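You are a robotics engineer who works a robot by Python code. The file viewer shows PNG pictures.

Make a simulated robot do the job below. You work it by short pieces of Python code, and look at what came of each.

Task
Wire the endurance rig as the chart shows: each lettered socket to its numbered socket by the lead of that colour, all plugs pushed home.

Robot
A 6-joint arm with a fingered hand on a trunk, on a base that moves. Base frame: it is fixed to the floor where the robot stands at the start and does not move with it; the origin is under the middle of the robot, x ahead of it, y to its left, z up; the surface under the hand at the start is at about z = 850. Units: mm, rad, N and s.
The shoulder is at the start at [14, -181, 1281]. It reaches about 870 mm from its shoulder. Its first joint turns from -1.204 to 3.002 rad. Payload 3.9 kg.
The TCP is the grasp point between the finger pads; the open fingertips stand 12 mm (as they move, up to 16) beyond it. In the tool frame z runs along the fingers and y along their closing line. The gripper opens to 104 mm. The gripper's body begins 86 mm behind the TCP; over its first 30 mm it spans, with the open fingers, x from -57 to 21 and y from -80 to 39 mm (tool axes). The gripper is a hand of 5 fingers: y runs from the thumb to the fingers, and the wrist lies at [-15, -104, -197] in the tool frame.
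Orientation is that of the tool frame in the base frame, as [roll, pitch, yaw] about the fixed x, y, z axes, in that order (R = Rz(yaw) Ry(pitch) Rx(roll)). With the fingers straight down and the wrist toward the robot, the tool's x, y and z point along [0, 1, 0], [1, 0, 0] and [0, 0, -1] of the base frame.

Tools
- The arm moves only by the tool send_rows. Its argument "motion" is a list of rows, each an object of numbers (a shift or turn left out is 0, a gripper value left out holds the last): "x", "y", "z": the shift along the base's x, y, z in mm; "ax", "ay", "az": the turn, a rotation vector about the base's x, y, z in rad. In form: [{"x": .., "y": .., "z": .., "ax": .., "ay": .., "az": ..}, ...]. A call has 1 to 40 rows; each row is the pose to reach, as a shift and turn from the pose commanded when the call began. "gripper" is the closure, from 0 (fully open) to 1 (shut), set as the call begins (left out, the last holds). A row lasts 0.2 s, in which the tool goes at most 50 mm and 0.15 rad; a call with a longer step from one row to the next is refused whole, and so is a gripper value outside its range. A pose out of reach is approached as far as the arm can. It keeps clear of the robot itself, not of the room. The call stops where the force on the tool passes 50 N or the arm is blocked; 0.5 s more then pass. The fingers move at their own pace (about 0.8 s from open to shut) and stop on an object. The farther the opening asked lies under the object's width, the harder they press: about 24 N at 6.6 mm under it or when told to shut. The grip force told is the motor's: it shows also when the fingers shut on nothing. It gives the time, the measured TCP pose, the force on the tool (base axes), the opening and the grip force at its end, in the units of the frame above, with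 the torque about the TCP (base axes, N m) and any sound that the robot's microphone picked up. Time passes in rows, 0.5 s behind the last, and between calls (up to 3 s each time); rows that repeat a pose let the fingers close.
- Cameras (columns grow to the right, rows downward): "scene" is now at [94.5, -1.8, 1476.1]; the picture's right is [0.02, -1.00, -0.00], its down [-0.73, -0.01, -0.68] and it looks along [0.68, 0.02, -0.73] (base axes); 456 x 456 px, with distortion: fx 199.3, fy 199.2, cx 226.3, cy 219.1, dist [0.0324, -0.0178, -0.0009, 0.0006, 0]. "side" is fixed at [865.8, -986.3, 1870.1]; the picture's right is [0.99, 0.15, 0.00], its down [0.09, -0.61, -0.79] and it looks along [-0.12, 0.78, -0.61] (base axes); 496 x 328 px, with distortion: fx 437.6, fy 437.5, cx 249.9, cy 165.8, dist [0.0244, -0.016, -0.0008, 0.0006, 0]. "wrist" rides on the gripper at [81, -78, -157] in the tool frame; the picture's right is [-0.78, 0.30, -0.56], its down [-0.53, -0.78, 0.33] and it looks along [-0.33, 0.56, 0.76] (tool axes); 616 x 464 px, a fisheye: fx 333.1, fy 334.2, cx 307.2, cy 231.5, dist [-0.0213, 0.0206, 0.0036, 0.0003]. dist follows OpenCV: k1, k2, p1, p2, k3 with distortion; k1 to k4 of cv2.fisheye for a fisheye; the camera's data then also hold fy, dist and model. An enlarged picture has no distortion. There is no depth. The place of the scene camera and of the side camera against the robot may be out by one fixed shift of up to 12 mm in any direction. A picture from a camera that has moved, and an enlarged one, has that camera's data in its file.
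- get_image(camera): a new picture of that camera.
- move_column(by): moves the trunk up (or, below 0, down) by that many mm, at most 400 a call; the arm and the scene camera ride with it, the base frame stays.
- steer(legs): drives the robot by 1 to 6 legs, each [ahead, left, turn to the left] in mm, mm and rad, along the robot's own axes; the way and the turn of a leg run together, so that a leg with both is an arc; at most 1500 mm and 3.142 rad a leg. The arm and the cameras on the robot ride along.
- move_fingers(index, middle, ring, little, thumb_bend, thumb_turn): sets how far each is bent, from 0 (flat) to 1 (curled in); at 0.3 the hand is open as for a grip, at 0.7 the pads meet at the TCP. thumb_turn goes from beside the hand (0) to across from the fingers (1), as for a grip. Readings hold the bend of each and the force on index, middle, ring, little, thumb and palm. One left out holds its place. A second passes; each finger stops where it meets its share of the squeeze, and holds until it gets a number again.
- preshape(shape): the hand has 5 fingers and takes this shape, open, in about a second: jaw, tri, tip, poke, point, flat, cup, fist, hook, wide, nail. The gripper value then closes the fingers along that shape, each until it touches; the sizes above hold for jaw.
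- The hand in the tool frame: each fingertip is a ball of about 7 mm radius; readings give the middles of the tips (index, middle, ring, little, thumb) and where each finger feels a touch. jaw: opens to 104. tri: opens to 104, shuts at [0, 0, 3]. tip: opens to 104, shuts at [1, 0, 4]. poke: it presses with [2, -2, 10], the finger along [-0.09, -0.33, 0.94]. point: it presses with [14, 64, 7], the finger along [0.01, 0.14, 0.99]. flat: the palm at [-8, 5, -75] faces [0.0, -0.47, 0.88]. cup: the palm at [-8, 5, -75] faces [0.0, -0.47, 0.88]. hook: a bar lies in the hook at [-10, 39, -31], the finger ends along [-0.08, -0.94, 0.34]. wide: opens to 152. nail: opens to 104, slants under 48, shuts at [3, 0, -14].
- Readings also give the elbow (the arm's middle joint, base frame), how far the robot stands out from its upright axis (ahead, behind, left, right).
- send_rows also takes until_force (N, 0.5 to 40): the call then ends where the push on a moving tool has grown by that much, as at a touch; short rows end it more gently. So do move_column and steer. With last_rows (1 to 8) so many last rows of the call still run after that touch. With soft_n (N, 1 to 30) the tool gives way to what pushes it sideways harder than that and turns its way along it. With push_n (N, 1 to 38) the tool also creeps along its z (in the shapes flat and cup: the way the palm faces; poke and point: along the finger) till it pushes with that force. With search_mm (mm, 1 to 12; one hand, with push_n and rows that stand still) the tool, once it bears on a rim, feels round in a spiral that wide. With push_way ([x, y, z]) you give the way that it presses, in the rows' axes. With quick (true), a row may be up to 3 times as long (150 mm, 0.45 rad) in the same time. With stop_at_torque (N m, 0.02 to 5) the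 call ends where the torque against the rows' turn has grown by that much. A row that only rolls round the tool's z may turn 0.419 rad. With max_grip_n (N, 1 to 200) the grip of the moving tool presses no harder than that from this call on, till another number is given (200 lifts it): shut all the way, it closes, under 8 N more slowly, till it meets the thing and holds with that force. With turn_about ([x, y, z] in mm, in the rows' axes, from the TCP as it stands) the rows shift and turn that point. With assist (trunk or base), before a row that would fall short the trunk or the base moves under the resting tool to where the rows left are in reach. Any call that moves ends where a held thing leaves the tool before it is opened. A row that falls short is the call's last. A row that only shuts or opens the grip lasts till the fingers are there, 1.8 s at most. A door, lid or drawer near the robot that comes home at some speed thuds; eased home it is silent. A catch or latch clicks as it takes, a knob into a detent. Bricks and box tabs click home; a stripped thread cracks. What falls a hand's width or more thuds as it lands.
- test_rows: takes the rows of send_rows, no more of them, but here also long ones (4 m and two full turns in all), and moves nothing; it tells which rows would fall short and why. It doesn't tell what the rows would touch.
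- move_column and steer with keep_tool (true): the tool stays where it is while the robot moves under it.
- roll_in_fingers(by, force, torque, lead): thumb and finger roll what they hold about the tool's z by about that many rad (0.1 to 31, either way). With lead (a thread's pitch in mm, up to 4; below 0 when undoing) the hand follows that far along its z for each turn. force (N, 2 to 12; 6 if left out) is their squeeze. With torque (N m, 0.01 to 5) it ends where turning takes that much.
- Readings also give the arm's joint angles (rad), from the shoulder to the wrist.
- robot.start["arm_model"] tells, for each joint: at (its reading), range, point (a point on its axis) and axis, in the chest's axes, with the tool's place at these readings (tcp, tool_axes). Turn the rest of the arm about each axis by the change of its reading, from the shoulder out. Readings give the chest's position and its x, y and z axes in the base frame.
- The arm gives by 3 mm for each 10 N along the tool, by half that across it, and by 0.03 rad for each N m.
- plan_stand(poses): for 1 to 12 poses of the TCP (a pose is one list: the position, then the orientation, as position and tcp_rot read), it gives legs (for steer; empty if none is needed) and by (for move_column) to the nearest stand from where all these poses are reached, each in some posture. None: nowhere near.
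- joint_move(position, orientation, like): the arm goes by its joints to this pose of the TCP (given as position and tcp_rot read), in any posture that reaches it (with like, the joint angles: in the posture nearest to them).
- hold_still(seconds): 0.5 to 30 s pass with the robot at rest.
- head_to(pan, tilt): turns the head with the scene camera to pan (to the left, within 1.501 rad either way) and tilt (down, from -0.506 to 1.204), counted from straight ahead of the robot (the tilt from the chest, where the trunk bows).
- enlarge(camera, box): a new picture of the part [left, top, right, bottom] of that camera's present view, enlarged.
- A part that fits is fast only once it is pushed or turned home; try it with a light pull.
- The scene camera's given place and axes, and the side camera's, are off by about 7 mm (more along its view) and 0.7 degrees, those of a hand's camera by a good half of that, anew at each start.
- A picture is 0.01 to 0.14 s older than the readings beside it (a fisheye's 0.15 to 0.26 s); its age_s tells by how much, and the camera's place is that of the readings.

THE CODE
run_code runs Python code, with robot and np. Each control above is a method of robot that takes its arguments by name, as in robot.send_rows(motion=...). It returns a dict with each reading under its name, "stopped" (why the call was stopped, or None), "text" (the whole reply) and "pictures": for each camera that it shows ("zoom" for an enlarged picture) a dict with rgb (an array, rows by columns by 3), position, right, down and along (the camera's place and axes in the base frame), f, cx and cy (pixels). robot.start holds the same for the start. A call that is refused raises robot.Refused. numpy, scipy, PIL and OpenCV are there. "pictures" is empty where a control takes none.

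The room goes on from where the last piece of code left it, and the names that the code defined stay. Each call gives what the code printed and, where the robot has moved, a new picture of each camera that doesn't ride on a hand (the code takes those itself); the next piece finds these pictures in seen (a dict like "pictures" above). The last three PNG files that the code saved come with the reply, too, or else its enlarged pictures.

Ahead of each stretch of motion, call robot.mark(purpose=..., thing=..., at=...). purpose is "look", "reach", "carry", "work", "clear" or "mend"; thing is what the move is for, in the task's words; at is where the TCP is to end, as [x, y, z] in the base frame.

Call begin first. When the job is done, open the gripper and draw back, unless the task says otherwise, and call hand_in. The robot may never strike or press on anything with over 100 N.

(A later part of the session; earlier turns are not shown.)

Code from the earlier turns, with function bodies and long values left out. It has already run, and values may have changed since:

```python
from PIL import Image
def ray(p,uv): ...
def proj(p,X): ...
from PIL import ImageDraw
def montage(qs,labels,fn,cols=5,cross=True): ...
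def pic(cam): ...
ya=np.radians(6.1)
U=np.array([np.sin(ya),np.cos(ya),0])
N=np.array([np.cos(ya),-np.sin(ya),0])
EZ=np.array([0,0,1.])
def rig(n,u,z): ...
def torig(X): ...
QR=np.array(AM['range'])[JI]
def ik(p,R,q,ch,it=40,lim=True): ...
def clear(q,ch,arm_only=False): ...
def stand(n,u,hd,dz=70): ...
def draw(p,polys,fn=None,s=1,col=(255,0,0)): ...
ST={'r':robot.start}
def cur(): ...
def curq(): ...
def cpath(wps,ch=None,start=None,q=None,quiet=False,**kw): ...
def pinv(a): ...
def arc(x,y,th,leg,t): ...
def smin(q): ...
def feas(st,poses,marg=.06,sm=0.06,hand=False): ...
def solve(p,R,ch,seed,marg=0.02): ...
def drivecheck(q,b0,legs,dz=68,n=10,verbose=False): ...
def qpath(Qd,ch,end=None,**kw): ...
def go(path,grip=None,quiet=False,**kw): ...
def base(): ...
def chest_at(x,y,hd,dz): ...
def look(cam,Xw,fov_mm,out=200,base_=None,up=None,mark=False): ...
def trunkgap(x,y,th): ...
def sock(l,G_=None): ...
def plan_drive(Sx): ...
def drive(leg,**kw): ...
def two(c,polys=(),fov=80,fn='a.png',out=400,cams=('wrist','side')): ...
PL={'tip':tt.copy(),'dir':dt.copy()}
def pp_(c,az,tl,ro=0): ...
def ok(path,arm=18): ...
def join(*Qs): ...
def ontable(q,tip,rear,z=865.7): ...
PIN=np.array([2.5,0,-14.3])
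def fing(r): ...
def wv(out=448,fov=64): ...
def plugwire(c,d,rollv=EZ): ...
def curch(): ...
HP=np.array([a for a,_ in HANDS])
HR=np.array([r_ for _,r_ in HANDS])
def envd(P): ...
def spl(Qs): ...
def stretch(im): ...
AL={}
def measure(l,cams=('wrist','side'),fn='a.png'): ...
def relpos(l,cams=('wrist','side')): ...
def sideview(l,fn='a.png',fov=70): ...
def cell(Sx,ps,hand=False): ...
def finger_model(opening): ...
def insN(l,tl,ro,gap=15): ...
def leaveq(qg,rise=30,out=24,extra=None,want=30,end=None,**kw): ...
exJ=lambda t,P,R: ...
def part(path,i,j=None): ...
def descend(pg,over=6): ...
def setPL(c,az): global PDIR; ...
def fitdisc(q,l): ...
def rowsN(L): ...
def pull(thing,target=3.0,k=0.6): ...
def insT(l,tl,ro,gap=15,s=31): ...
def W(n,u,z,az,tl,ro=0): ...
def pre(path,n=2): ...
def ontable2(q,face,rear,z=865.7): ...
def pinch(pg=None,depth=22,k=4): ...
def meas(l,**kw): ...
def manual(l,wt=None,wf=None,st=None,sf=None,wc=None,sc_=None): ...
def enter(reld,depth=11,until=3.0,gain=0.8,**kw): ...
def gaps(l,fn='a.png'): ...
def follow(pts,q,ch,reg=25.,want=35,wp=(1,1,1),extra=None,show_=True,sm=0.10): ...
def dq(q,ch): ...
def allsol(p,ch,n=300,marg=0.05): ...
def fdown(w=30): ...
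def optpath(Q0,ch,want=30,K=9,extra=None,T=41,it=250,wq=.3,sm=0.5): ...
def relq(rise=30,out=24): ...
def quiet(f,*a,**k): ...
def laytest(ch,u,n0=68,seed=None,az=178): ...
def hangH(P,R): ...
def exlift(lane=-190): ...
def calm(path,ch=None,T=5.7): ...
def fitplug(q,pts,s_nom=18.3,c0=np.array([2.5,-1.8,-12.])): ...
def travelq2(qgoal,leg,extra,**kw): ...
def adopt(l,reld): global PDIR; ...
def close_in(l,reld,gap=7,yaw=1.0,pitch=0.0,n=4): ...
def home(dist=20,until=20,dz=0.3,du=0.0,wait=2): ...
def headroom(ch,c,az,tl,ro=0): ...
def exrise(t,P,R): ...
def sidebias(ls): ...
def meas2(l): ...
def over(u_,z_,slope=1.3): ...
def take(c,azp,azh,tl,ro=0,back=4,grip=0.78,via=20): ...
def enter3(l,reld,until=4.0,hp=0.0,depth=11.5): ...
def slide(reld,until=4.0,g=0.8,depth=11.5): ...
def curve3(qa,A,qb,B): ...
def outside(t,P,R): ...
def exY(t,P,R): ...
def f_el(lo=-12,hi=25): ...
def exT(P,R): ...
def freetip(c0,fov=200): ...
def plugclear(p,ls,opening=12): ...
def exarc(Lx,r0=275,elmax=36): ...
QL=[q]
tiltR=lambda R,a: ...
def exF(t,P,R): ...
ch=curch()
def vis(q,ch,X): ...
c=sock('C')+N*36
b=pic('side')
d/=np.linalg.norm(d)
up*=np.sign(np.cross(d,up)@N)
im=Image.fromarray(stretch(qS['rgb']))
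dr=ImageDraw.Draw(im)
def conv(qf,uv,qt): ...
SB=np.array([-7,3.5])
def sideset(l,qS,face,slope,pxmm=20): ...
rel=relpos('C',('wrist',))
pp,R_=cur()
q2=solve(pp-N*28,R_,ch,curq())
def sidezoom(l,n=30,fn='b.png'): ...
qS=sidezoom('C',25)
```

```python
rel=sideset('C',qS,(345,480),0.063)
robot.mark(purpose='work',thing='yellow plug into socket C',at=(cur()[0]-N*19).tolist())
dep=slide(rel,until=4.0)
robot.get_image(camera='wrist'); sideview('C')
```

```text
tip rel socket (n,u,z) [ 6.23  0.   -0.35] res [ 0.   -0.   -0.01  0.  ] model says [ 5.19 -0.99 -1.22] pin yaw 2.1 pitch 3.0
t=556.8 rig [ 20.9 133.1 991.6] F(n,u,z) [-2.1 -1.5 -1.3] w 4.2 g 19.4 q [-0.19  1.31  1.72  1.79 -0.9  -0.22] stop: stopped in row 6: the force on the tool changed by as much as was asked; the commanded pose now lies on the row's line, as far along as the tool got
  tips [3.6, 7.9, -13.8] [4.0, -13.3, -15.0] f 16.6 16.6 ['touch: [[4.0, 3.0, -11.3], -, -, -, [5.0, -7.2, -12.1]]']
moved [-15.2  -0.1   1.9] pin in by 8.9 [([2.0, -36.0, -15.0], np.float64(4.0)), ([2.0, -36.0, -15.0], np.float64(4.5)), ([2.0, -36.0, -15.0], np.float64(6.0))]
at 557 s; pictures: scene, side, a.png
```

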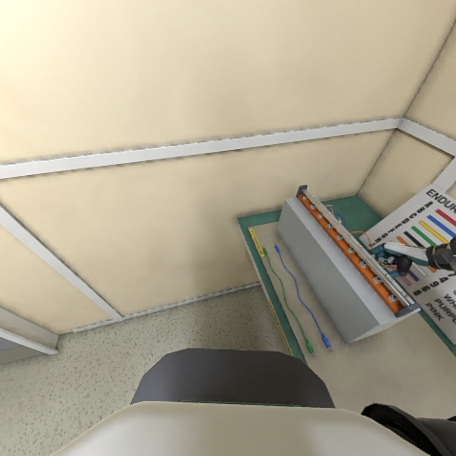

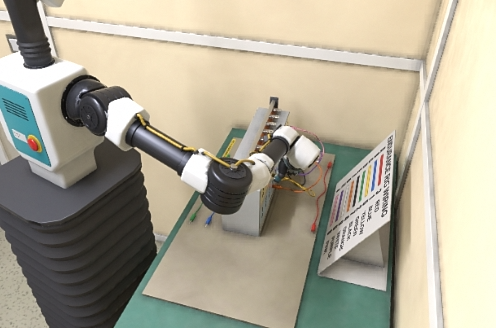

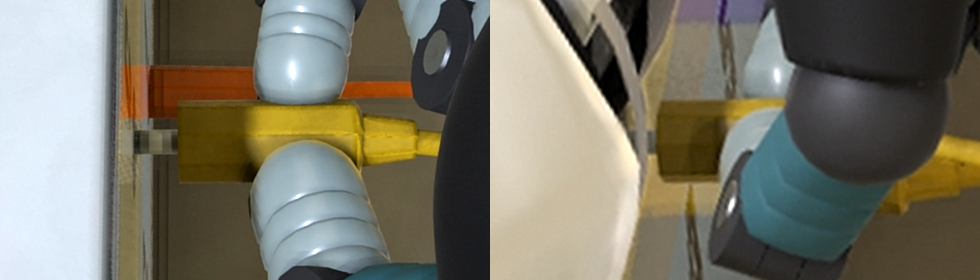

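```python
r=home(20,until=28,wait=0,du=-3); robot.get_image(camera='wrist'); gaps('C')
```

```text
rows 8 arm 54 rig@7 | hand 1 rig@7 | marg 0.72 j2@7 | smin 0.11@7 | dq 0.02 | err 0.000 | q [-0.27  1.38  1.8   1.8  -0.8  -0.16]
t=558.7 rig [ 11.7 132.5 993.1] F(n,u,z) [16.6  2.8 -2.7] w 4.5 g 23.6 q [-0.3   1.42  1.79  1.84 -0.76 -0.18] stop: None
  tips [3.6, 7.8, -14.0] [3.2, -12.6, -15.1] f 25.2 20.0 ['touch: [[4.1, 4.0, -11.2], -, -, -, [3.0, -7.5, -12.2]]', 'heard: snap']
at 559 s; pictures: scene, side, a.png
```

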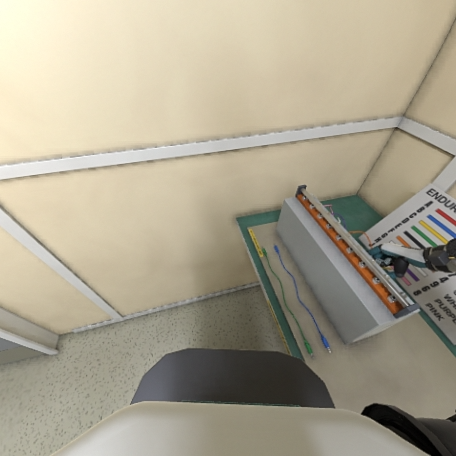

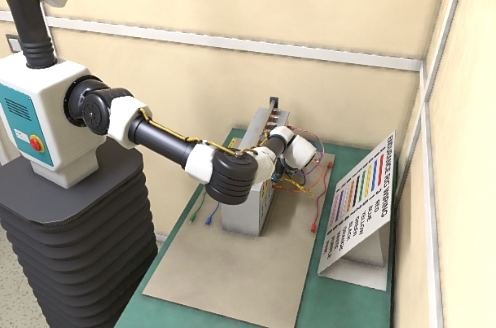

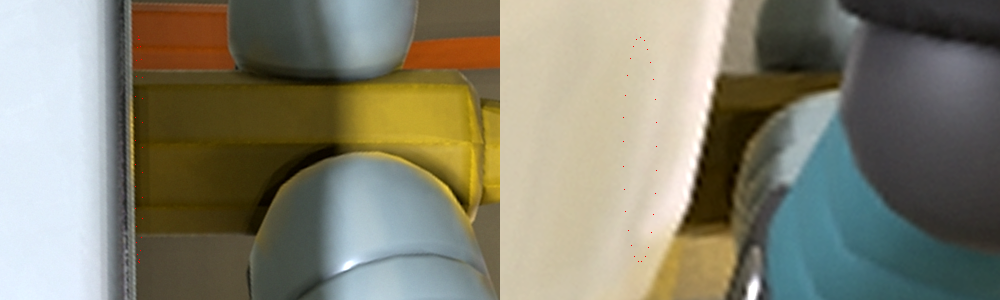

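```python
r=pull('yellow plug in socket C',3,0.67); robot.get_image(camera='wrist'); gaps('C')
q=look('side',rig(160,77,866),90,600); q['rgb']=stretch(q['rgb']); Qs_=q
q2=look('side',rig(130,220,900),420,600); Image.fromarray(np.hstack([q['rgb'],q2['rgb']])).save('b.png')
```

```text
t=559.8 rig [ 14.8 132.1 992.4] F(n,u,z) [-3.4  1.4 -0.9] w 4.1 g 15.7 q [-0.24  1.35  1.75  1.81 -0.84 -0.21] stop: None
  tips [3.6, 7.8, -14.0] [3.9, -12.1, -15.4] f 16.8 13.4 ['touch: [[5.0, 4.0, -11.3], -, -, -, [4.2, -6.8, -12.7]]']
at 560 s; pictures: scene, side, a.png, b.png
```

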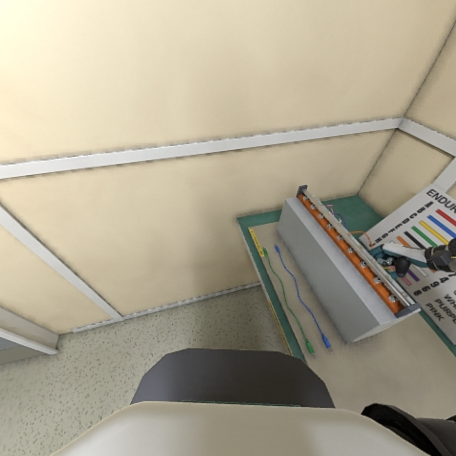

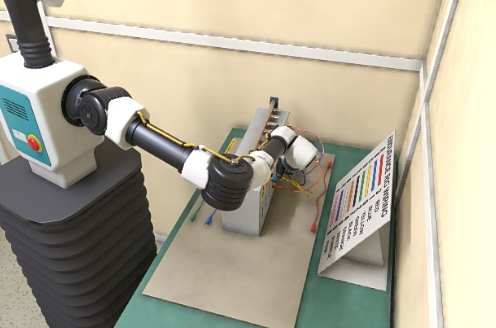

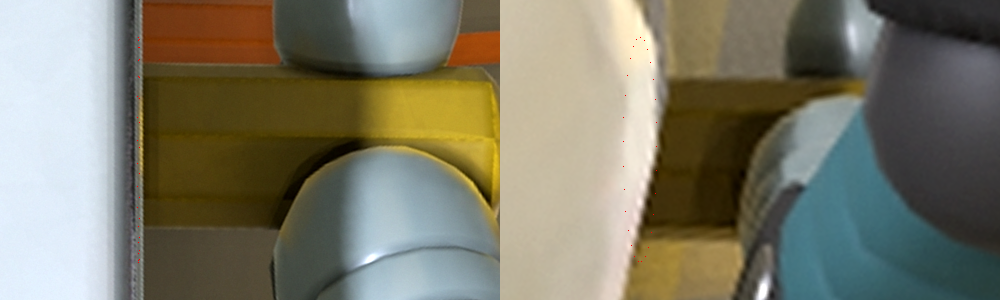

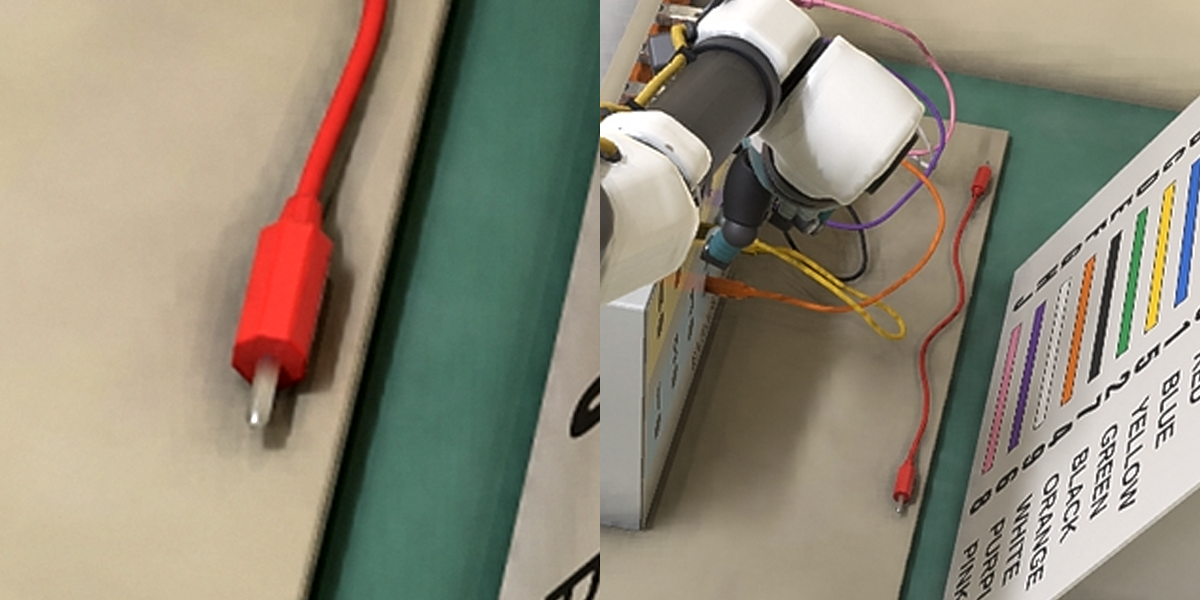

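```python
cR,azR=ontable(Qs_,(255,428),(309,198))
def handall(p,opening=24):
    FP,FR=finger_model(opening); PP=np.vstack([HP,FP]); Pw=p[0]+PP@p[1].T; rr=np.r_[HR,FR]; e=envd(Pw); o={}
    for k in ('chart','table','rig'):
        d=e[k]-rr; i=d.argmin(); o[k]=(round(float(d[i])),PP[i].round(0).tolist())
    return o
for az in (-76,-82,-88):
  for tl in (20,26):
    for ro in (0,5,10):
        p_=pp_(cR+2.5*EZ-4.5*pinv(azR),az,tl,ro); print(az,tl,ro,handall(p_)['chart'],[cell((-511,u,hd,68),[p_]) for u,hd in ((0,75),(100,75),(200,75),(280,75),(280,85))])
```

```text
len 49.8 centre [157.8  76.4 865.7] az -91.2
-76 20 0 (-3, [2.0, -42.0, -15.0]) ['     .  ', '     .  ', '     .  ', '     .  ', '     .  ']
-76 20 5 (-1, [2.0, -42.0, -15.0]) ['     .  ', ' -2/0.01', '  0/0.10', ' 23/0.09', ' 23/0.10']
-76 20 10 (1, [2.0, -42.0, -15.0]) ['     .  ', '-21/0.12', ' 24/0.13', ' 38/0.12', ' 39/0.12']
-76 26 0 (-3, [2.0, -42.0, -15.0]) ['     .  ', '     .  ', '     .  ', '     .  ', '     .  ']
-76 26 5 (-1, [2.0, -42.0, -15.0]) ['     .  ', '     .  ', '-13/0.09', '  8/0.09', ' 21/0.10']
-76 26 10 (1, [2.0, -42.0, -15.0]) ['     .  ', '-27/0.10', '  4/0.13', ' 36/0.12', ' 36/0.13']
-82 20 0 (-4, [2.0, -42.0, -15.0]) ['     .  ', '     .  ', '     .  ', '     .  ', '     .  ']
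-82 20 5 (-2, [2.0, -42.0, -15.0]) ['     .  ', '     .  ', ' -3/0.06', '  9/0.05', ' 15/0.06']
-82 20 10 (0, [2.0, -42.0, -15.0]) ['     .  ', '-17/0.10', ' 18/0.12', ' 30/0.11', ' 31/0.12']
-82 26 0 (-4, [2.0, -42.0, -15.0]) ['     .  ', '     .  ', '     .  ', '     .  ', '     .  ']
-82 26 5 (-2, [2.0, -42.0, -15.0]) ['     .  ', '     .  ', ' -9/0.02', ' -4/0.02', ' 12/0.06']
-82 26 10 (0, [2.0, -42.0, -15.0]) ['     .  ', '-16/0.05', ' -1/0.11', ' 27/0.11', ' 27/0.11']
-88 20 0 (-5, [2.0, -42.0, -15.0]) ['     .  ', '     .  ', '     .  ', '     .  ', '     .  ']
-88 20 5 (-3, [2.0, -42.0, -15.0]) ['     .  ', '     .  ', '     .  ', '     .  ', '     .  ']
-88 20 10 (0, [2.0, -42.0, -15.0]) ['     .  ', '-11/0.07', ' 12/0.10', ' 23/0.09', ' 24/0.10']
-88 26 0 (-5, [2.0, -42.0, -15.0]) ['     .  ', '     .  ', '     .  ', '     .  ', '     .  ']
-88 26 5 (-3, [2.0, -42.0, -15.0]) ['     .  ', '     .  ', '     .  ', '     .  ', '     .  ']
-88 26 10 (0, [2.0, -42.0, -15.0]) ['     .  ', '     .  ', ' -4/0.08', ' 13/0.08', ' 19/0.09']
at 560 s; pictures: none, as the robot has not moved
```

```python
for az,tl,ro in ((-79,22,7),(-79,22,9),(-79,25,9),(-82,22,9)):
    p_=pp_(cR+2.5*EZ-4.5*pinv(azR)-N*2,az,tl,ro)
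    print(az,tl,ro,handall(p_,19))
    for hd in (75,80,85):
        print('   ',hd,[(u,headroom(stand(-510,u,hd,68),cR-N*2-4.5*pinv(azR),az,tl,ro)) for u in (200,230,260,285)])
print([(u,np.round(trunkgap(*rig(-510,u,0)[:2],np.radians(80)-ya))) for u in (230,260,285)])
```

```text
-79 22 7 {'chart': (3, [2.0, -39.0, -15.0]), 'table': (0, [3.0, 16.0, -14.0]), 'rig': (100, [4.0, 44.0, -40.0])}
    75 [(200, '  3/0.11 h 70 '), (230, ' 15/0.11 h 60 '), (260, ' 25/0.11 h 50 '), (285, ' 26/0.10 h 50 ')]
    80 [(200, ' 24/0.12 h 50 '), (230, ' 24/0.11 h 40 '), (260, ' 25/0.11 h 40 '), (285, ' 26/0.11 h 30 ')]
    85 [(200, ' 24/0.12 h 30 '), (230, ' 25/0.12 h 30 '), (260, ' 26/0.11 h 20 '), (285, ' 26/0.11 h 20 ')]
-79 22 9 {'chart': (4, [2.0, -39.0, -15.0]), 'table': (-1, [3.0, 16.0, -14.0]), 'rig': (99, [4.0, 44.0, -40.0])}
    75 [(200, ' 12/0.13 h 60 '), (230, ' 27/0.12 h 50 '), (260, ' 31/0.12 h 40 '), (285, ' 32/0.11 h 40 ')]
    80 [(200, ' 30/0.12 h 40 '), (230, ' 31/0.12 h 30 '), (260, ' 31/0.12 h 30 '), (285, ' 32/0.12 h 20 ')]
    85 [(200, ' 31/0.12 h 20 '), (230, ' 31/0.12 h 20 '), (260, ' 32/0.12 h 10 '), (285, ' 33/0.12 h 10 ')]
-79 25 9 {'chart': (4, [2.0, -39.0, -15.0]), 'table': (-1, [3.0, 16.0, -14.0]), 'rig': (99, [4.0, 44.0, -40.0])}
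    75 [(200, '  3/0.12 h 70 '), (230, ' 16/0.12 h 60 '), (260, ' 29/0.12 h 50 '), (285, ' 30/0.12 h 50 ')]
    80 [(200, ' 29/0.12 h 40 '), (230, ' 29/0.12 h 40 '), (260, ' 30/0.12 h 30 '), (285, ' 30/0.12 h 30 ')]
    85 [(200, ' 29/0.12 h 30 '), (230, ' 30/0.12 h 20 '), (260, ' 30/0.12 h 20 '), (285, ' 31/0.12 h 10 ')]
-82 22 9 {'chart': (3, [2.0, -39.0, -15.0]), 'table': (-1, [3.0, 16.0, -14.0]), 'rig': (99, [4.0, 44.0, -40.0])}
    75 [(200, ' 10/0.12 h 60 '), (230, ' 23/0.12 h 50 '), (260, ' 27/0.11 h 50 '), (285, ' 28/0.11 h 50 ')]
    80 [(200, ' 26/0.12 h 40 '), (230, ' 27/0.12 h 40 '), (260, ' 27/0.11 h 30 '), (285, ' 28/0.11 h 30 ')]
    85 [(200, ' 26/0.12 h 30 '), (230, ' 27/0.12 h 20 '), (260, ' 28/0.12 h 20 '), (285, ' 28/0.11 h 20 ')]
[(230, array([24., 89.])), (260, array([25., 59.])), (285, array([25., 34.]))]
at 560 s; pictures: none, as the robot has not moved
```

```python
for az,tl,ro in ((-79,28,8),(-79,30,8),(-79,30,10)):
    print(az,tl,ro,handall(pp_(cR+2.5*EZ-4.5*pinv(azR)-N*2,az,tl,ro),19))
    for hd in (80,83):
        print('   ',hd,[(u,headroom(stand(-510,u,hd,68),cR-N*2-4.5*pinv(azR),az,tl,ro)) for u in (170,200,230)])
SR=(-511,205,81); cSR=stand(*SR,68)
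pgR=pp_(cR+2.5*EZ-4.5*pinv(azR)-N*2,-79,28,8); qg=feas(cSR,[pgR],sm=0)[1][0]; dq(qg,cSR)
phR=pp_(cR+24*EZ-4.5*pinv(azR)-N*2,-80,29,6); qh=feas(cSR,[phR],sm=0)[1][0]; dq(qh,cSR)
Qg=follow([(140,55,915),(115,20,960),(100,0,1000)],qh,cSR,reg=25,want=45)
leg=plan_drive(SR)
for q in Qg: print(drivecheck(q,base(),[leg],n=20)); dq(q,curch())
```

```text
-79 28 8 {'chart': (3, [2.0, -39.0, -15.0]), 'table': (0, [3.0, 16.0, -14.0]), 'rig': (99, [4.0, 44.0, -40.0])}
    80 [(170, '  5/0.12 h 70 '), (200, ' 20/0.12 h 60 '), (230, ' 25/0.12 h 50 ')]
    83 [(170, ' 24/0.12 h 50 '), (200, ' 24/0.12 h 50 '), (230, ' 25/0.12 h 40 ')]
-79 30 8 {'chart': (3, [2.0, -39.0, -15.0]), 'table': (0, [3.0, 16.0, -14.0]), 'rig': (99, [4.0, 44.0, -40.0])}
    80 [(170, ' -1/0.11 h 70 '), (200, ' 12/0.12 h 60 '), (230, ' 24/0.12 h 50 ')]
    83 [(170, ' 16/0.12 h 60 '), (200, ' 23/0.12 h 50 '), (230, ' 23/0.12 h 40 ')]
-79 30 10 {'chart': (4, [2.0, -39.0, -15.0]), 'table': (-1, [3.0, 16.0, -14.0]), 'rig': (98, [4.0, 44.0, -40.0])}
    80 [(170, '  7/0.13 h 60 '), (200, ' 23/0.13 h 50 '), (230, ' 29/0.13 h 40 ')]
    83 [(170, ' 28/0.13 h 50 '), (200, ' 29/0.13 h 40 '), (230, ' 29/0.13 h 30 ')]
[159.  77. 855.] az  -79 el  10 z [ 0.2 -0.4 -0.9] [-0.4   1.11  0.91  1.38 -1.64 -2.42] (10, 'table', 5) [0.12]
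[158.  76. 876.] az  -80 el  11 z [ 0.2 -0.5 -0.9] [-0.44  1.17  0.93  1.46 -1.69 -2.4 ] (27, 'chart', 4) [0.11]
[140.  55. 915.] az  -69 el  20 z [ 0.1 -0.6 -0.8] [-0.57  1.22  1.1   1.44 -1.84 -2.38] (44, 'chart', 4) [0.12]
[116.  20. 959.] az  -69 el  28 z [ 0.  -0.7 -0.7] [-0.78  1.32  1.16  1.64 -1.91 -2.31] (50, 'chart', 4) [0.1]
[ 99.  -3. 991.] az  -93 el  48 z [ 0.  -0.9 -0.4] [-0.88  1.37  1.16  1.76 -1.92 -1.85] (50, 'chart', 4) [0.1]
leg [305.732, 73.65, 0.15] gaps [16, 14, 14, 14, 17, 20, 25] ((-10, 'rig', 5, np.float64(0.7)), 14, 47)
((34, 'chart', 4, np.float64(0.3)), 14, 47)
[ 109. -350.  913.] az  -78 el  20 z [ 0.1 -0.6 -0.8] [-0.57  1.22  1.1   1.44 -1.84 -2.38] (62, 'table', 5) [0.12]
((41, 'chart', 4, np.float64(0.4)), 14, 47)
[  80. -382.  957.] az  -77 el  28 z [-0.1 -0.7 -0.7] [-0.78  1.32  1.16  1.64 -1.91 -2.31] (98, 'table', 5) [0.1]
((42, 'chart', 4, np.float64(0.4)), 14, 47)
[  60. -401.  990.] az -101 el  48 z [-0.1 -0.9 -0.4] [-0.88  1.37  1.16  1.76 -1.92 -1.85] (100, 'table', 5) [0.1]
at 560 s; pictures: none, as the robot has not moved
```

```python
SR=(-511,185,83); leg=plan_drive(SR); b=base(); chs=[chest_at(*arc(*b,leg,t),68) for t in np.linspace(0,1,13)]
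res=[]
for (n,u,z) in ((90,20,950),(110,0,930),(100,-40,930),(90,-60,950),(120,20,920),(90,60,930)):
  for az in (-100,-115,-130,-145,-160):
    for tl in (25,38,50):
      for ro in (-20,-10,0,10):
        p_=W(n,u,z,az,tl,ro); c0,q0=feas(chs[0],[p_],sm=0.05)
        if c0[0]<20: continue
        q=q0[0]; good=True; wc=99; ws=9; wm=9
        for c in chs:
            q,e=ik(p_[0],p_[1],q,c,30)
            if e>1e-2 or smin(q)[0]<0.05: good=False; break
            wc=min(wc,clear(q,c)[0]); ws=min(ws,smin(q)[0]); wm=min(wm,np.minimum(q-QR[:,0],QR[:,1]-q).min())
        if good: res.append((wc,round(ws,2),round(wm,2),n,u,z,az,tl,ro))
res.sort(key=lambda r:-min(r[0]/30,r[1]/.1,r[2]/.15)); print(len(res)); [print(r) for r in res[:12]]
```

```text
leg [287.552, 64.068, 0.185] gaps [16, 14, 13, 13, 15, 19, 24] ((-16, 'rig', 5, np.float64(0.7)), 13, 47)
1
(34, np.float64(0.07), np.float64(0.02), 120, 20, 920, -145, 25, 10)
at 560 s; pictures: none, as the robot has not moved
```

```python
def keepeval(p_,chs,seed=None):
    if seed is None:
        c0,q0=feas(chs[0],[p_],sm=0.03)
        if c0[0]<0: return None
        q=q0[0]
    else: q=seed
    Q=[];C=[]
    for c in chs:
        q,e=ik(p_[0],p_[1],q,c,30)
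        if e>1e-2: return None
        Q.append(q); C.append(clear(q,c)[0])
    Q=np.array(Q); return min(C),smin(Q).min(),np.minimum(Q-QR[:,0],QR[:,1]-Q).min(),Q
res=[]
for (n,u,z) in ((120,20,920),(120,20,895),(120,0,900),(130,10,900),(110,20,895),(120,-20,900),(125,35,900)):
  for az in (-135,-142,-150):
    for tl in (20,26,32):
      for ro in (5,10,16):
        o=keepeval(W(n,u,z,az,tl,ro),chs)
        if o: res.append((o[0],round(o[1],2),round(o[2],2),n,u,z,az,tl,ro))
res.sort(key=lambda r:-min(r[0]/30,r[1]/.1,r[2]/.15)); print(len(res)); [print(r) for r in res[:10]]
```

```text
19
(31, np.float64(0.08), np.float64(0.13), 130, 10, 900, -142, 20, 10)
(33, np.float64(0.09), np.float64(0.11), 110, 20, 895, -142, 20, 5)
(32, np.float64(0.07), np.float64(0.14), 110, 20, 895, -135, 20, 5)
(28, np.float64(0.06), np.float64(0.22), 110, 20, 895, -150, 26, 10)
(32, np.float64(0.07), np.float64(0.08), 130, 10, 900, -150, 20, 10)
(33, np.float64(0.07), np.float64(0.08), 120, -20, 900, -150, 26, 16)
(26, np.float64(0.05), np.float64(0.16), 125, 35, 900, -150, 20, 5)
(32, np.float64(0.07), np.float64(0.07), 120, 20, 920, -150, 26, 10)
(33, np.float64(0.08), np.float64(0.07), 120, 0, 900, -150, 26, 16)
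(24, np.float64(0.04), np.float64(0.24), 120, 20, 895, -142, 20, 5)
at 560 s; pictures: none, as the robot has not moved
```

```python
ch=curch(); pw=W(110,20,897,-142,20,5); o=keepeval(pw,chs); print(o[:3]); qw=o[3][0]
pp,R_=cur(); up=-R_[:,2]; up=up-N*(up@N); up/=np.linalg.norm(up)
R1=cpath([(pp+up*13+N*7,tiltR(R_,1.5)),(pp+up*26+N*26-U*4,tiltR(R_,5))],v=2,v0=2,v1=2)[2]
exC=lambda t,P,R:(np.maximum(np.minimum(1018,1018-(85-P[...,1])*2.5)-P[...,2],0)**2).sum(1)/60
Qm=optpath(np.array([R1[-1],qw]),ch,want=35,K=6,extra=exC)
pth=ok(qpath(join(R1,Qm[1:]),ch,end=pw,v=32,acc=6,v0=4,v1=5))
for q in pth[2]: dq(q,ch)
```

```text
(34, np.float64(0.09002935434765495), np.float64(0.08880737713322207))
rows 21 arm 64 rig@0 | hand 15 rig@0 | marg 0.77 j2@1 | smin 0.12@6 | dq 0.01 | err 0.000 | q [-0.09  1.32  1.59  1.93 -1.04 -0.3 ]
cost 1.9 83
rows 14 arm 34 chart@13 | hand 15 rig@0 | marg 0.25 j4@13 | smin 0.10@13 | dq 0.16 | err 0.000 | q [ 0.47  0.89  0.74  1.34 -1.76 -1.43]
[ 15. 132. 992.] az  180 el   4 z [-0.4 -0.  -0.9] [-0.23  1.35  1.74  1.81 -0.85 -0.21] (15, 'rig', 5) [0.12]
[ 18. 133. 999.] az  180 el   5 z [-0.4 -0.  -0.9] [-0.22  1.36  1.73  1.84 -0.86 -0.22] (19, 'rig', 5) [0.12]
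[  25.  132. 1009.] az  180 el   6 z [-0.4 -0.  -0.9] [-0.18  1.36  1.69  1.89 -0.91 -0.25] (30, 'rig', 5) [0.12]
[  37.  130. 1017.] az  180 el   8 z [-0.4 -0.  -0.9] [-0.11  1.33  1.61  1.93 -1.01 -0.29] (46, 'rig', 5) [0.14]
[  55.  117. 1019.] az -178 el   8 z [-0.4 -0.1 -0.9] [-0.05  1.31  1.53  1.93 -1.12 -0.37] (62, 'rig', 5) [0.15]
[  71.   94. 1020.] az -173 el   7 z [-0.4 -0.1 -0.9] [ 0.01  1.29  1.44  1.91 -1.27 -0.49] (74, 'rig', 5) [0.15]
[  81.   75. 1004.] az -166 el   6 z [-0.4 -0.2 -0.9] [ 0.08  1.22  1.34  1.85 -1.41 -0.64] (77, 'rig', 5) [0.17]
[ 89.  66. 978.] az -161 el   5 z [-0.3 -0.2 -0.9] [ 0.16  1.12  1.23  1.76 -1.51 -0.8 ] (80, 'rig', 5) [0.19]
[ 96.  54. 956.] az -155 el   4 z [-0.3 -0.2 -0.9] [ 0.24  1.05  1.12  1.66 -1.61 -0.95] (74, 'chart', 4) [0.18]
[101.  45. 935.] az -150 el   3 z [-0.3 -0.2 -0.9] [ 0.32  0.99  1.    1.56 -1.68 -1.11] (58, 'chart', 4) [0.17]
[104.  36. 920.] az -146 el   3 z [-0.3 -0.3 -0.9] [ 0.38  0.94  0.9   1.48 -1.72 -1.23] (48, 'chart', 4) [0.15]
[106.  30. 908.] az -143 el   3 z [-0.2 -0.3 -0.9] [ 0.42  0.91  0.83  1.41 -1.75 -1.33] (41, 'chart', 4) [0.13]
[106.  25. 898.] az -141 el   2 z [-0.2 -0.3 -0.9] [ 0.45  0.89  0.77  1.36 -1.76 -1.4 ] (37, 'chart', 4) [0.11]
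[110.  20. 897.] az -141 el   2 z [-0.2 -0.3 -0.9] [ 0.47  0.89  0.74  1.34 -1.76 -1.43] (34, 'chart', 4) [0.1]
at 560 s; pictures: none, as the robot has not moved
```

```python
robot.mark(purpose='clear',thing='yellow plug in socket C',at=pth[0][4].tolist())
r=go(pre(part(pth,0,5),2),grip=0.82); fing(r)
robot.mark(purpose='reach',thing='red lead',at=pgR[0].tolist())
r=go(part(pth,4)); fing(r)
leg=plan_drive(SR); b=base(); chs=[chest_at(*arc(*b,leg,t),68) for t in np.linspace(0,1,13)]; o=keepeval(cur(),chs,curq()); print(o[:3])
gaps('C','b.png')
```

```text
t=562.2 rig [  56.4  117.2 1018.3] F(n,u,z) [ 0.5 -0.3  0. ] w 19.3 g 0.0 q [-0.06  1.32  1.54  1.94 -1.1  -0.37] stop: None
  tips [3.1, 17.8, -13.9] [2.8, -15.6, -14.9] f 0.0 0.1 []
t=565.2 rig [112.9  20.  896.7] F(n,u,z) [ 0.2  0.1 -0.3] w 19.3 g 0.1 q [ 0.46  0.9   0.75  1.35 -1.76 -1.43] stop: None
  tips [3.1, 17.8, -13.9] [2.8, -15.6, -14.9] f 0.1 0.0 []
leg [287.489, 64.258, 0.185] gaps [16, 14, 13, 13, 15, 19, 24] ((4, 'bar', 2, np.float64(0.3)), 13, 47)
(32, np.float64(0.08355374927277626), np.float64(0.12497770242182105))
at 565 s; pictures: scene, side, b.png
```

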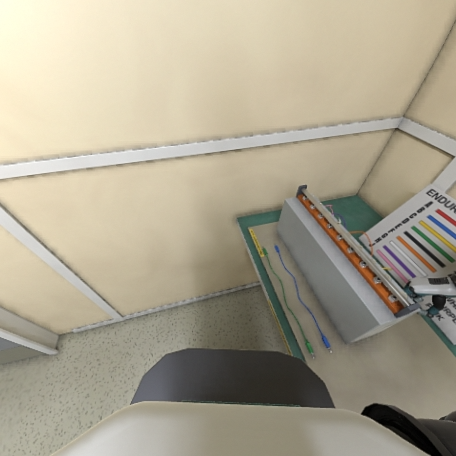

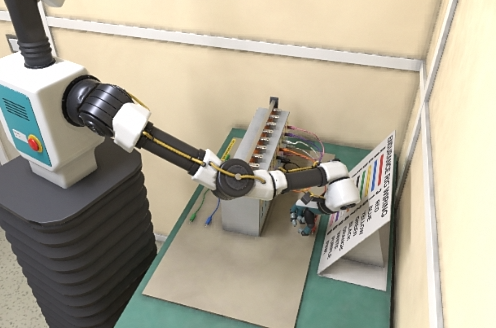

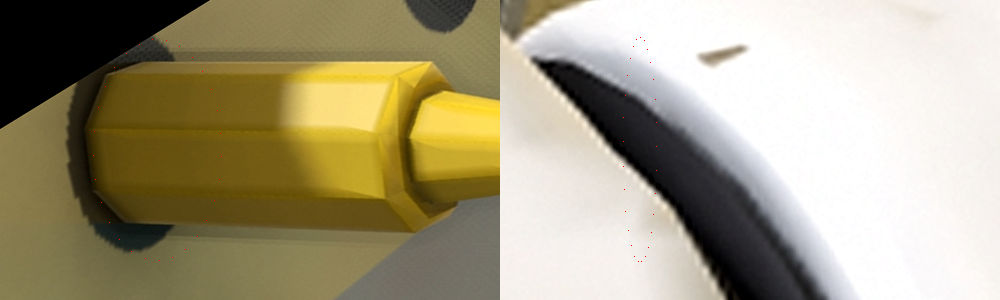

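```python
r=drive(leg,keep_tool=True); ch=curch()
print(headroom(ch,cR-N*2-4.5*pinv(azR),-79,28,8))
qh=feas(ch,[phR],sm=0)[1][0]
Qd=optpath(np.array([curq(),qh]),ch,want=32,K=5,extra=lambda t,P,R:(np.maximum(876+20*(1-t)-P[...,2],0)**2).sum(1)/10)
pth=ok(qpath(Qd,ch,end=phR,v=24,acc=5,v0=4,v1=4))
for i in range(len(pth[0])): print(handall((pth[0][i],pth[1][i]),19)['chart'][0],end=' '); dq(pth[2][i],ch)
```

```text
t=571.6 rig [112.3  14.9 896.4] F(n,u,z) [ 0.1 -0.2  0.4] w 19.3 g 0.1 q [-0.83  1.24  0.51  2.54 -1.57 -2.16] stop: None
stand [-514.  187.] 83.2 gap [ 27. 132.]
 24/0.11 h 50 
cost 77.0 131
rows 48 arm 25 wall@17 | hand 25 wall@17 | marg 0.09 j2@25 | smin 0.01@13 | dq 0.15 | err 0.000 | q [-0.44  1.17  0.91  1.47 -1.69 -2.4 ]
Traceback (most recent call last):
  File "code353", line 5, in <module>
    pth=ok(qpath(Qd,ch,end=phR,v=24,acc=5,v0=4,v1=4))
  File "code64", line 7, in ok
    if not good: raise RuntimeError('path not ok: clear %.0f smin %.2f err %.1f'%(c.min(),smin(Q).min(),e))
                 ^^^^^^^^^^^^^^^^^^^^^^^^^^^^^^^^^^^^^^^^^^^^^^^^^^^^^^^^^^^^^^^^^^^^^^^^^^^^^^^^^^^^^^^^^^
RuntimeError: path not ok: clear 25 smin 0.01 err 0.0
at 572 s; pictures: scene, side
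```

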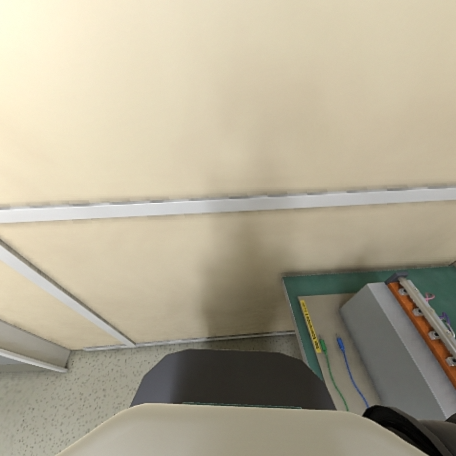

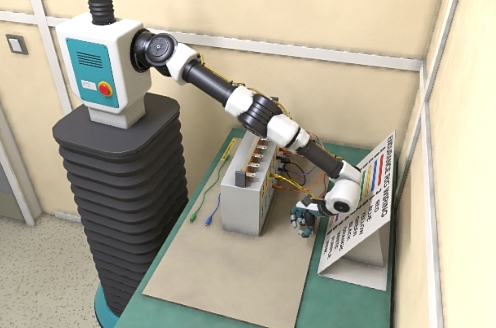

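```python
print(curq(),qh)
for f in np.linspace(0,1,7): dq(curq()+(qh-curq())*f,ch)
pth=cpath([W(128,45,893,-110,24,6),phR],v=24,acc=5,v0=4,v1=4)
for i in range(len(pth[0])): print(handall((pth[0][i],pth[1][i]),19)['chart'][0],end=' '); dq(pth[2][i],ch)
```

```text
[-0.83  1.24  0.51  2.54 -1.57 -2.16] [-0.44  1.17  0.91  1.47 -1.69 -2.4 ]
[112.  15. 896.] az -141 el   2 z [-0.2 -0.3 -0.9] [-0.83  1.24  0.51  2.54 -1.57 -2.16] (39, 'chart', 4) [0.06]
[104.  15. 887.] az -131 el   5 z [-0.2 -0.3 -0.9] [-0.77  1.23  0.58  2.36 -1.59 -2.2 ] (31, 'chart', 4) [0.07]
[102.  18. 880.] az -121 el   7 z [-0.2 -0.4 -0.9] [-0.7   1.21  0.64  2.19 -1.61 -2.24] (25, 'chart', 4) [0.08]
[108.  25. 875.] az -111 el   8 z [-0.1 -0.4 -0.9] [-0.64  1.2   0.71  2.01 -1.63 -2.28] (20, 'chart', 4) [0.09]
[119.  36. 872.] az -100 el   9 z [-0.  -0.5 -0.9] [-0.57  1.19  0.77  1.83 -1.65 -2.32] (19, 'chart', 4) [0.09]
[137.  53. 872.] az  -90 el  10 z [ 0.1 -0.5 -0.9] [-0.5   1.18  0.84  1.65 -1.67 -2.36] (21, 'chart', 4) [0.1]
[158.  76. 876.] az  -80 el  11 z [ 0.2 -0.5 -0.9] [-0.44  1.17  0.91  1.47 -1.69 -2.4 ] (27, 'chart', 4) [0.11]
rows 14 arm 26 chart@9 | hand 26 chart@9 | marg 0.31 j4@13 | smin 0.06@0 | dq 0.15 | err 0.000 | q [-0.44  1.17  0.91  1.47 -1.69 -2.4 ]
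50 [112.  15. 896.] az -141 el   2 z [-0.2 -0.3 -0.9] [-0.83  1.24  0.51  2.53 -1.58 -2.16] (39, 'chart', 4) [0.06]
50 [113.  16. 896.] az -139 el   2 z [-0.2 -0.3 -0.9] [-0.83  1.24  0.52  2.52 -1.57 -2.17] (38, 'chart', 4) [0.07]
49 [114.  19. 896.] az -136 el   3 z [-0.2 -0.3 -0.9] [-0.83  1.25  0.55  2.49 -1.57 -2.19] (36, 'chart', 4) [0.07]
48 [115.  23. 896.] az -132 el   3 z [-0.2 -0.3 -0.9] [-0.82  1.26  0.59  2.44 -1.56 -2.2 ] (33, 'chart', 4) [0.08]
47 [118.  29. 896.] az -126 el   4 z [-0.2 -0.3 -0.9] [-0.81  1.28  0.64  2.37 -1.56 -2.23] (30, 'chart', 4) [0.08]
46 [122.  35. 895.] az -120 el   5 z [-0.1 -0.4 -0.9] [-0.79  1.29  0.7   2.28 -1.55 -2.25] (28, 'chart', 4) [0.09]
45 [126.  42. 894.] az -113 el   6 z [-0.1 -0.4 -0.9] [-0.76  1.3   0.76  2.19 -1.55 -2.26] (26, 'chart', 4) [0.09]
43 [130.  48. 892.] az -106 el   7 z [-0.  -0.4 -0.9] [-0.74  1.3   0.81  2.09 -1.55 -2.28] (26, 'chart', 4) [0.09]
37 [136.  55. 890.] az -100 el   8 z [ 0.  -0.4 -0.9] [-0.68  1.29  0.86  1.96 -1.57 -2.29] (26, 'chart', 4) [0.1]
29 [142.  62. 886.] az  -93 el   9 z [ 0.1 -0.5 -0.9] [-0.61  1.26  0.89  1.81 -1.61 -2.32] (26, 'chart', 4) [0.1]
23 [148.  68. 882.] az  -88 el  10 z [ 0.1 -0.5 -0.9] [-0.54  1.22  0.9   1.68 -1.64 -2.34] (26, 'chart', 4) [0.1]
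18 [153.  72. 879.] az  -84 el  10 z [ 0.1 -0.5 -0.9] [-0.49  1.2   0.91  1.58 -1.67 -2.37] (26, 'chart', 4) [0.11]
15 [156.  75. 877.] az  -81 el  11 z [ 0.2 -0.5 -0.9] [-0.46  1.18  0.91  1.51 -1.68 -2.39] (27, 'chart', 4) [0.11]
13 [158.  76. 876.] az  -80 el  11 z [ 0.2 -0.5 -0.9] [-0.44  1.17  0.91  1.47 -1.69 -2.4 ] (27, 'chart', 4) [0.11]
at 572 s; pictures: none, as the robot has not moved
```

```python
r=go(ok(pth)); fing(r)
robot.get_image(camera='wrist'); QQ=two(cR,plugwire(cR,pinv(azR)),110,'a.png',550)
q=look('side',rig(180,120,950),360,600); Image.fromarray(q['rgb']).save('b.png')
```

```text
t=575.3 rig [156.8  79.9 877.3] F(n,u,z) [-0.1 -0.2  0.3] w 19.3 g 0.1 q [-0.45  1.18  0.93  1.5  -1.69 -2.38] stop: None
  tips [3.1, 17.8, -13.9] [2.8, -15.6, -14.9] f 0.0 0.1 []
at 575 s; pictures: scene, side, a.png, b.png
```

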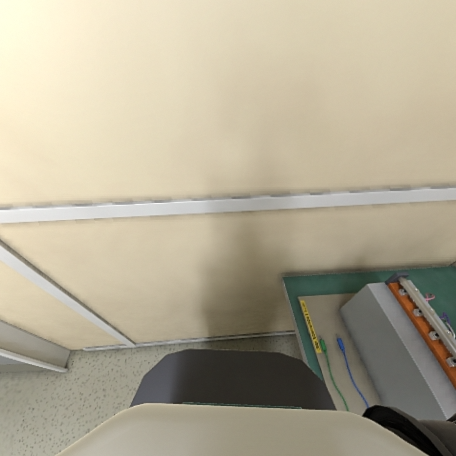

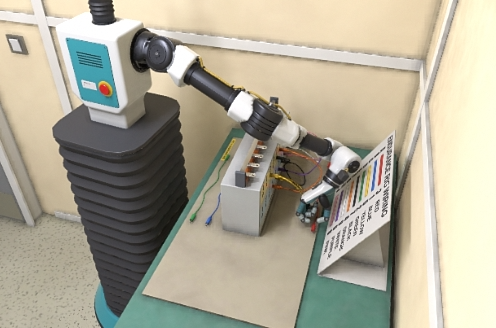

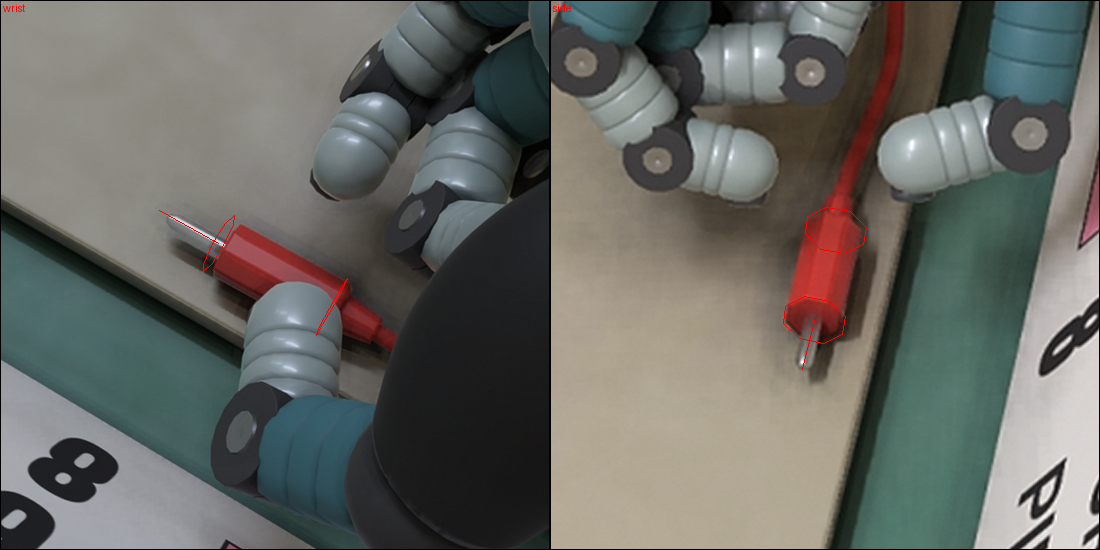

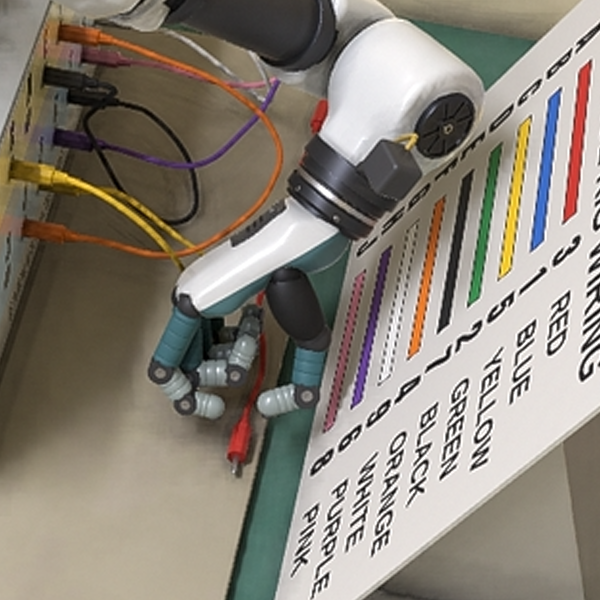

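```python
c,az=ontable(QQ[0],(166,216),(381,335))
pg=pp_(c+2.5*EZ-4.5*pinv(az),-80,28,7); pg=(pg[0]-pg[1][:,1]*(1.1+PIN[1])*0-N*0.5,pg[1]); print(PIN,cell(ch,[pg]),handall(pg,19))
print('tips rel plug',[(np.array([N,U,EZ])@(pg[0]+pg[1]@np.array(t)-c)).round(1) for t in (ST['r']['fingertips'][0],ST['r']['fingertips'][4])])
```

```text
len 49.4 centre [158.1  78.1 865.7] az -91.0
[  2.5   0.  -14.3]  14/0.09 {'chart': (1, [2.0, -39.0, -15.0]), 'table': (0, [3.0, 16.0, -14.0]), 'rig': (101, [4.0, 44.0, -40.0])}
tips rel plug [array([-17.7,   0.7,   0.3]), array([14.7,  7.2,  5.1])]
at 575 s; pictures: none, as the robot has not moved
```

```python
pg=pp_(c+2.5*EZ-4.5*pinv(az)+N*0.3,-79.5,28,8); qg=solve(*pg,ch,curq()); dq(qg,ch); print(clear(qg,ch,True))
assert clear(qg,ch,True)[0]>=16
r=pinch(pg); setPL(c,az)
robot.get_image(camera='wrist'); QQ=two(c,plugwire(c,pinv(az)),100,'a.png',550)
```

```text
[161.  79. 855.] az  -80 el  10 z [ 0.2 -0.4 -0.9] [-0.35  1.1   0.84  1.36 -1.67 -2.44] (10, 'table', 5) [0.1]
(21, 'bar', 2)
t=577.3 rig [161.8  77.7 854.9] F(n,u,z) [-1.3  0.4  1.1] w 19.8 g 0.1 q [-0.41  1.13  0.89  1.41 -1.64 -2.41] stop: stopped in row 8: the force on the tool changed by as much as was asked; the commanded pose now lies on the row's line, as far along as the tool got
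tip heights [865.88 871.49]
t=579.4 rig [160.9  79.  854.9] F(n,u,z) [0.3 0.7 3.7] w 5.9 g 6.1 q [-0.4   1.12  0.88  1.4  -1.64 -2.41] stop: None
  tips [4.2, 9.4, -13.7] [2.6, -14.2, -15.6] f 7.0 6.8 ['touch: [[2.3, 4.4, -9.4], -, -, -, [1.3, -7.6, -11.2]]']
PL [29.3  6.7  2.1] [0.88 0.2  0.44] pinch from face 18.0 c [  1.2   0.4 -11.8]
at 579 s; pictures: scene, side, a.png
```

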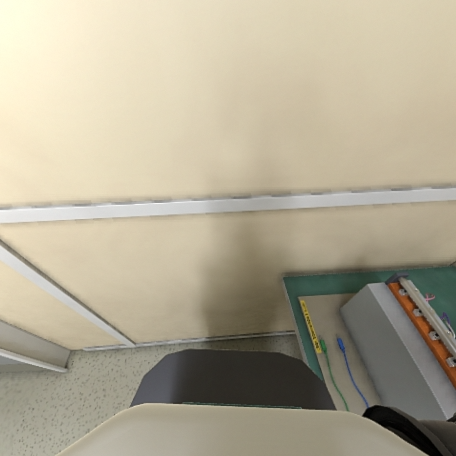

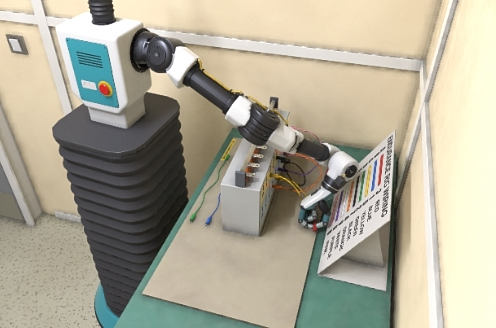

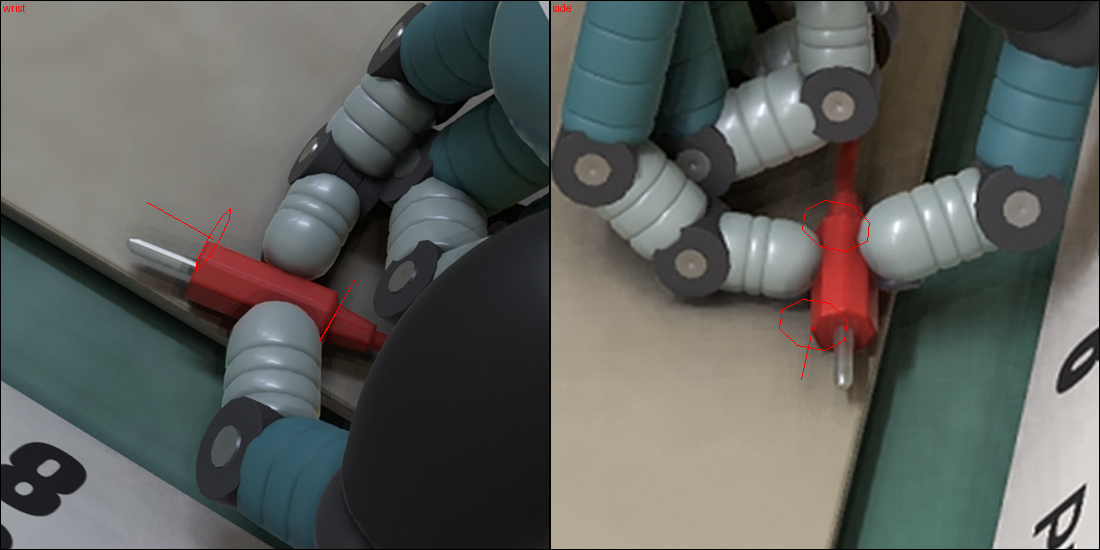

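```python
c,az=ontable(QQ[0],(127,243),(374,336)); setPL(c,az)
for hd in (67,70,73):
    S=stand(-514,-130,hd,68)
    print(hd,'3:',cell(S,[insT('3',29,0,gap=15,s=33),insT('3',29,0,gap=-15,s=33)]),'lay',[(u,laytest(S,u,50,seed=QL[1])[:3]) for u in (-40,-20,0)],np.round(trunkgap(*rig(-514,-130,0)[:2],np.radians(hd)-ya)))
Q1=follow([(152,76,880),(135,68,910),(120,60,930)],curq(),ch,reg=25,want=42)
SL=(-514,-128,70); leg=plan_drive(SL); print(drivecheck(Q1[-1],base(),[leg],n=12,verbose=True))
```

```text
len 47.7 centre [162.2  78.7 865.7] az -81.4
PL [29.4 -1.9  3.6] [0.88 0.03 0.47] pinch from face 18.0 c [  1.   -3.  -11.3]
67 3:  37/0.24 lay [(-40, ([2, 0, 0, 0], np.float64(0.1), 107)), (-20, ([0, 0, 0, 0], np.float64(0.1), 107)), (0, ([0, 0, 0, 0], np.float64(0.12), 109))] [16. 26.]
70 3:  41/0.24 lay [(-40, ([20, 7, 0, 0], np.float64(0.1), 104)), (-20, ([7, 0, 0, 0], np.float64(0.1), 103)), (0, ([0, 0, 0, 0], np.float64(0.1), 107))] [20. 26.]
73 3:  45/0.24 lay [(-40, ([38, 23, 0, 0], np.float64(0.09), 102)), (-20, ([25, 12, 0, 0], np.float64(0.1), 102)), (0, ([12, 0, 0, 0], np.float64(0.1), 102))] [20. 26.]
[152.  76. 892.] az  -81 el   1 z [ 0.1 -0.5 -0.9] [-0.41  1.18  0.88  1.49 -1.79 -2.46] (26, 'chart', 4) [0.1]
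[135.  68. 911.] az  -73 el   6 z [ 0.1 -0.6 -0.8] [-0.5   1.2   1.03  1.47 -1.89 -2.44] (40, 'chart', 4) [0.12]
[121.  60. 929.] az  -74 el   8 z [ 0.  -0.6 -0.8] [-0.6   1.26  1.09  1.6  -1.91 -2.4 ] (45, 'chart', 4) [0.11]
leg [-307.133, -72.882, -0.231] gaps [27, 21, 17, 14, 14, 16, 20] ((12, 'table', 5, np.float64(0.0)), 14, 28)
258 193 1.35 (45, 'chart', 4) [122.  63. 930.]
258 164 1.33 (41, 'chart', 4) [122.  21. 930.]
257 136 1.3 (38, 'chart', 4) [121. -21. 930.]
256 107 1.28 (35, 'chart', 4) [120. -62. 930.]
254 78 1.26 (33, 'chart', 4) [ 118. -104.  930.]
252 50 1.24 (33, 'chart', 4) [ 114. -146.  930.]
249 21 1.22 (32, 'chart', 4) [ 110. -187.  930.]
245 -7 1.2 (33, 'chart', 4) [ 105. -229.  930.]
241 -36 1.18 (46, 'chart', 4) [  99. -270.  930.]
236 -64 1.16 (73, 'chart', 4) [  93. -312.  930.]
230 -92 1.14 (84, 'table', 5) [  85. -353.  930.]
224 -120 1.12 (84, 'table', 5) [  76. -394.  930.]
((32, 'chart', 4, np.float64(0.5)), 14, 28)
at 579 s; pictures: none, as the robot has not moved
```

```python
Qd=spl([curq(),*Q1]); pth=ok(qpath(Qd,ch,v=16,acc=3,v0=3,v1=4))
for i in range(len(pth[0])): print(handall((pth[0][i],pth[1][i]),12)['chart'][0],torig(pth[0][i]).round(0),clear(pth[2][i],ch,True))
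robot.mark(purpose='carry',thing='red lead to socket 3',at=pth[0][-1].tolist())
r=go(pre(pth,3),grip=1.0,max_grip_n=200); fing(r)
robot.get_image(camera='wrist'); pp,R_=cur(); c=pp+R_@(PL['tip']-27*PL['dir']); QQ=[wv(500,70), look('side',pp+R_@PL['c'],70,500)]
montage([dict(rgb=np.array(draw(q,plugwire(c,R_@PL['dir'])))) for q in QQ],['wrist','side'],'a.png',2)
q=look('side',rig(130,200,900),420,600); Image.fromarray(q['rgb']).save('b.png')
```

```text
rows 11 arm 25 chart@0 | hand 11 table@0 | marg 0.10 j4@10 | smin 0.10@5 | dq 0.09 | err 0.000 | q [-0.6   1.26  1.09  1.6  -1.91 -2.4 ]
4 [161.  79. 855.] (25, 'chart', 4)
7 [160.  79. 859.] (25, 'chart', 4)
11 [158.  80. 865.] (25, 'chart', 4)
16 [156.  81. 874.] (25, 'chart', 4)
23 [153.  79. 885.] (25, 'chart', 4)
30 [151.  74. 897.] (27, 'chart', 4)
42 [141.  72. 906.] (35, 'chart', 4)
50 [135.  66. 913.] (41, 'chart', 4)
58 [129.  62. 921.] (44, 'chart', 4)
64 [124.  61. 926.] (45, 'chart', 4)
68 [121.  60. 929.] (45, 'chart', 4)
t=582.5 rig [121.9  59.7 928.9] F(n,u,z) [ 0.3  0.2 -0.4] w 2.7 g 10.8 q [-0.58  1.24  1.07  1.57 -1.93 -2.41] stop: None
  tips [3.8, 8.1, -11.7] [2.0, -11.6, -15.5] f 11.1 10.8 ['touch: [[3.3, 4.2, -9.1], -, -, -, [2.3, -6.9, -9.9]]']
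at 583 s; pictures: scene, side, a.png, b.png
```

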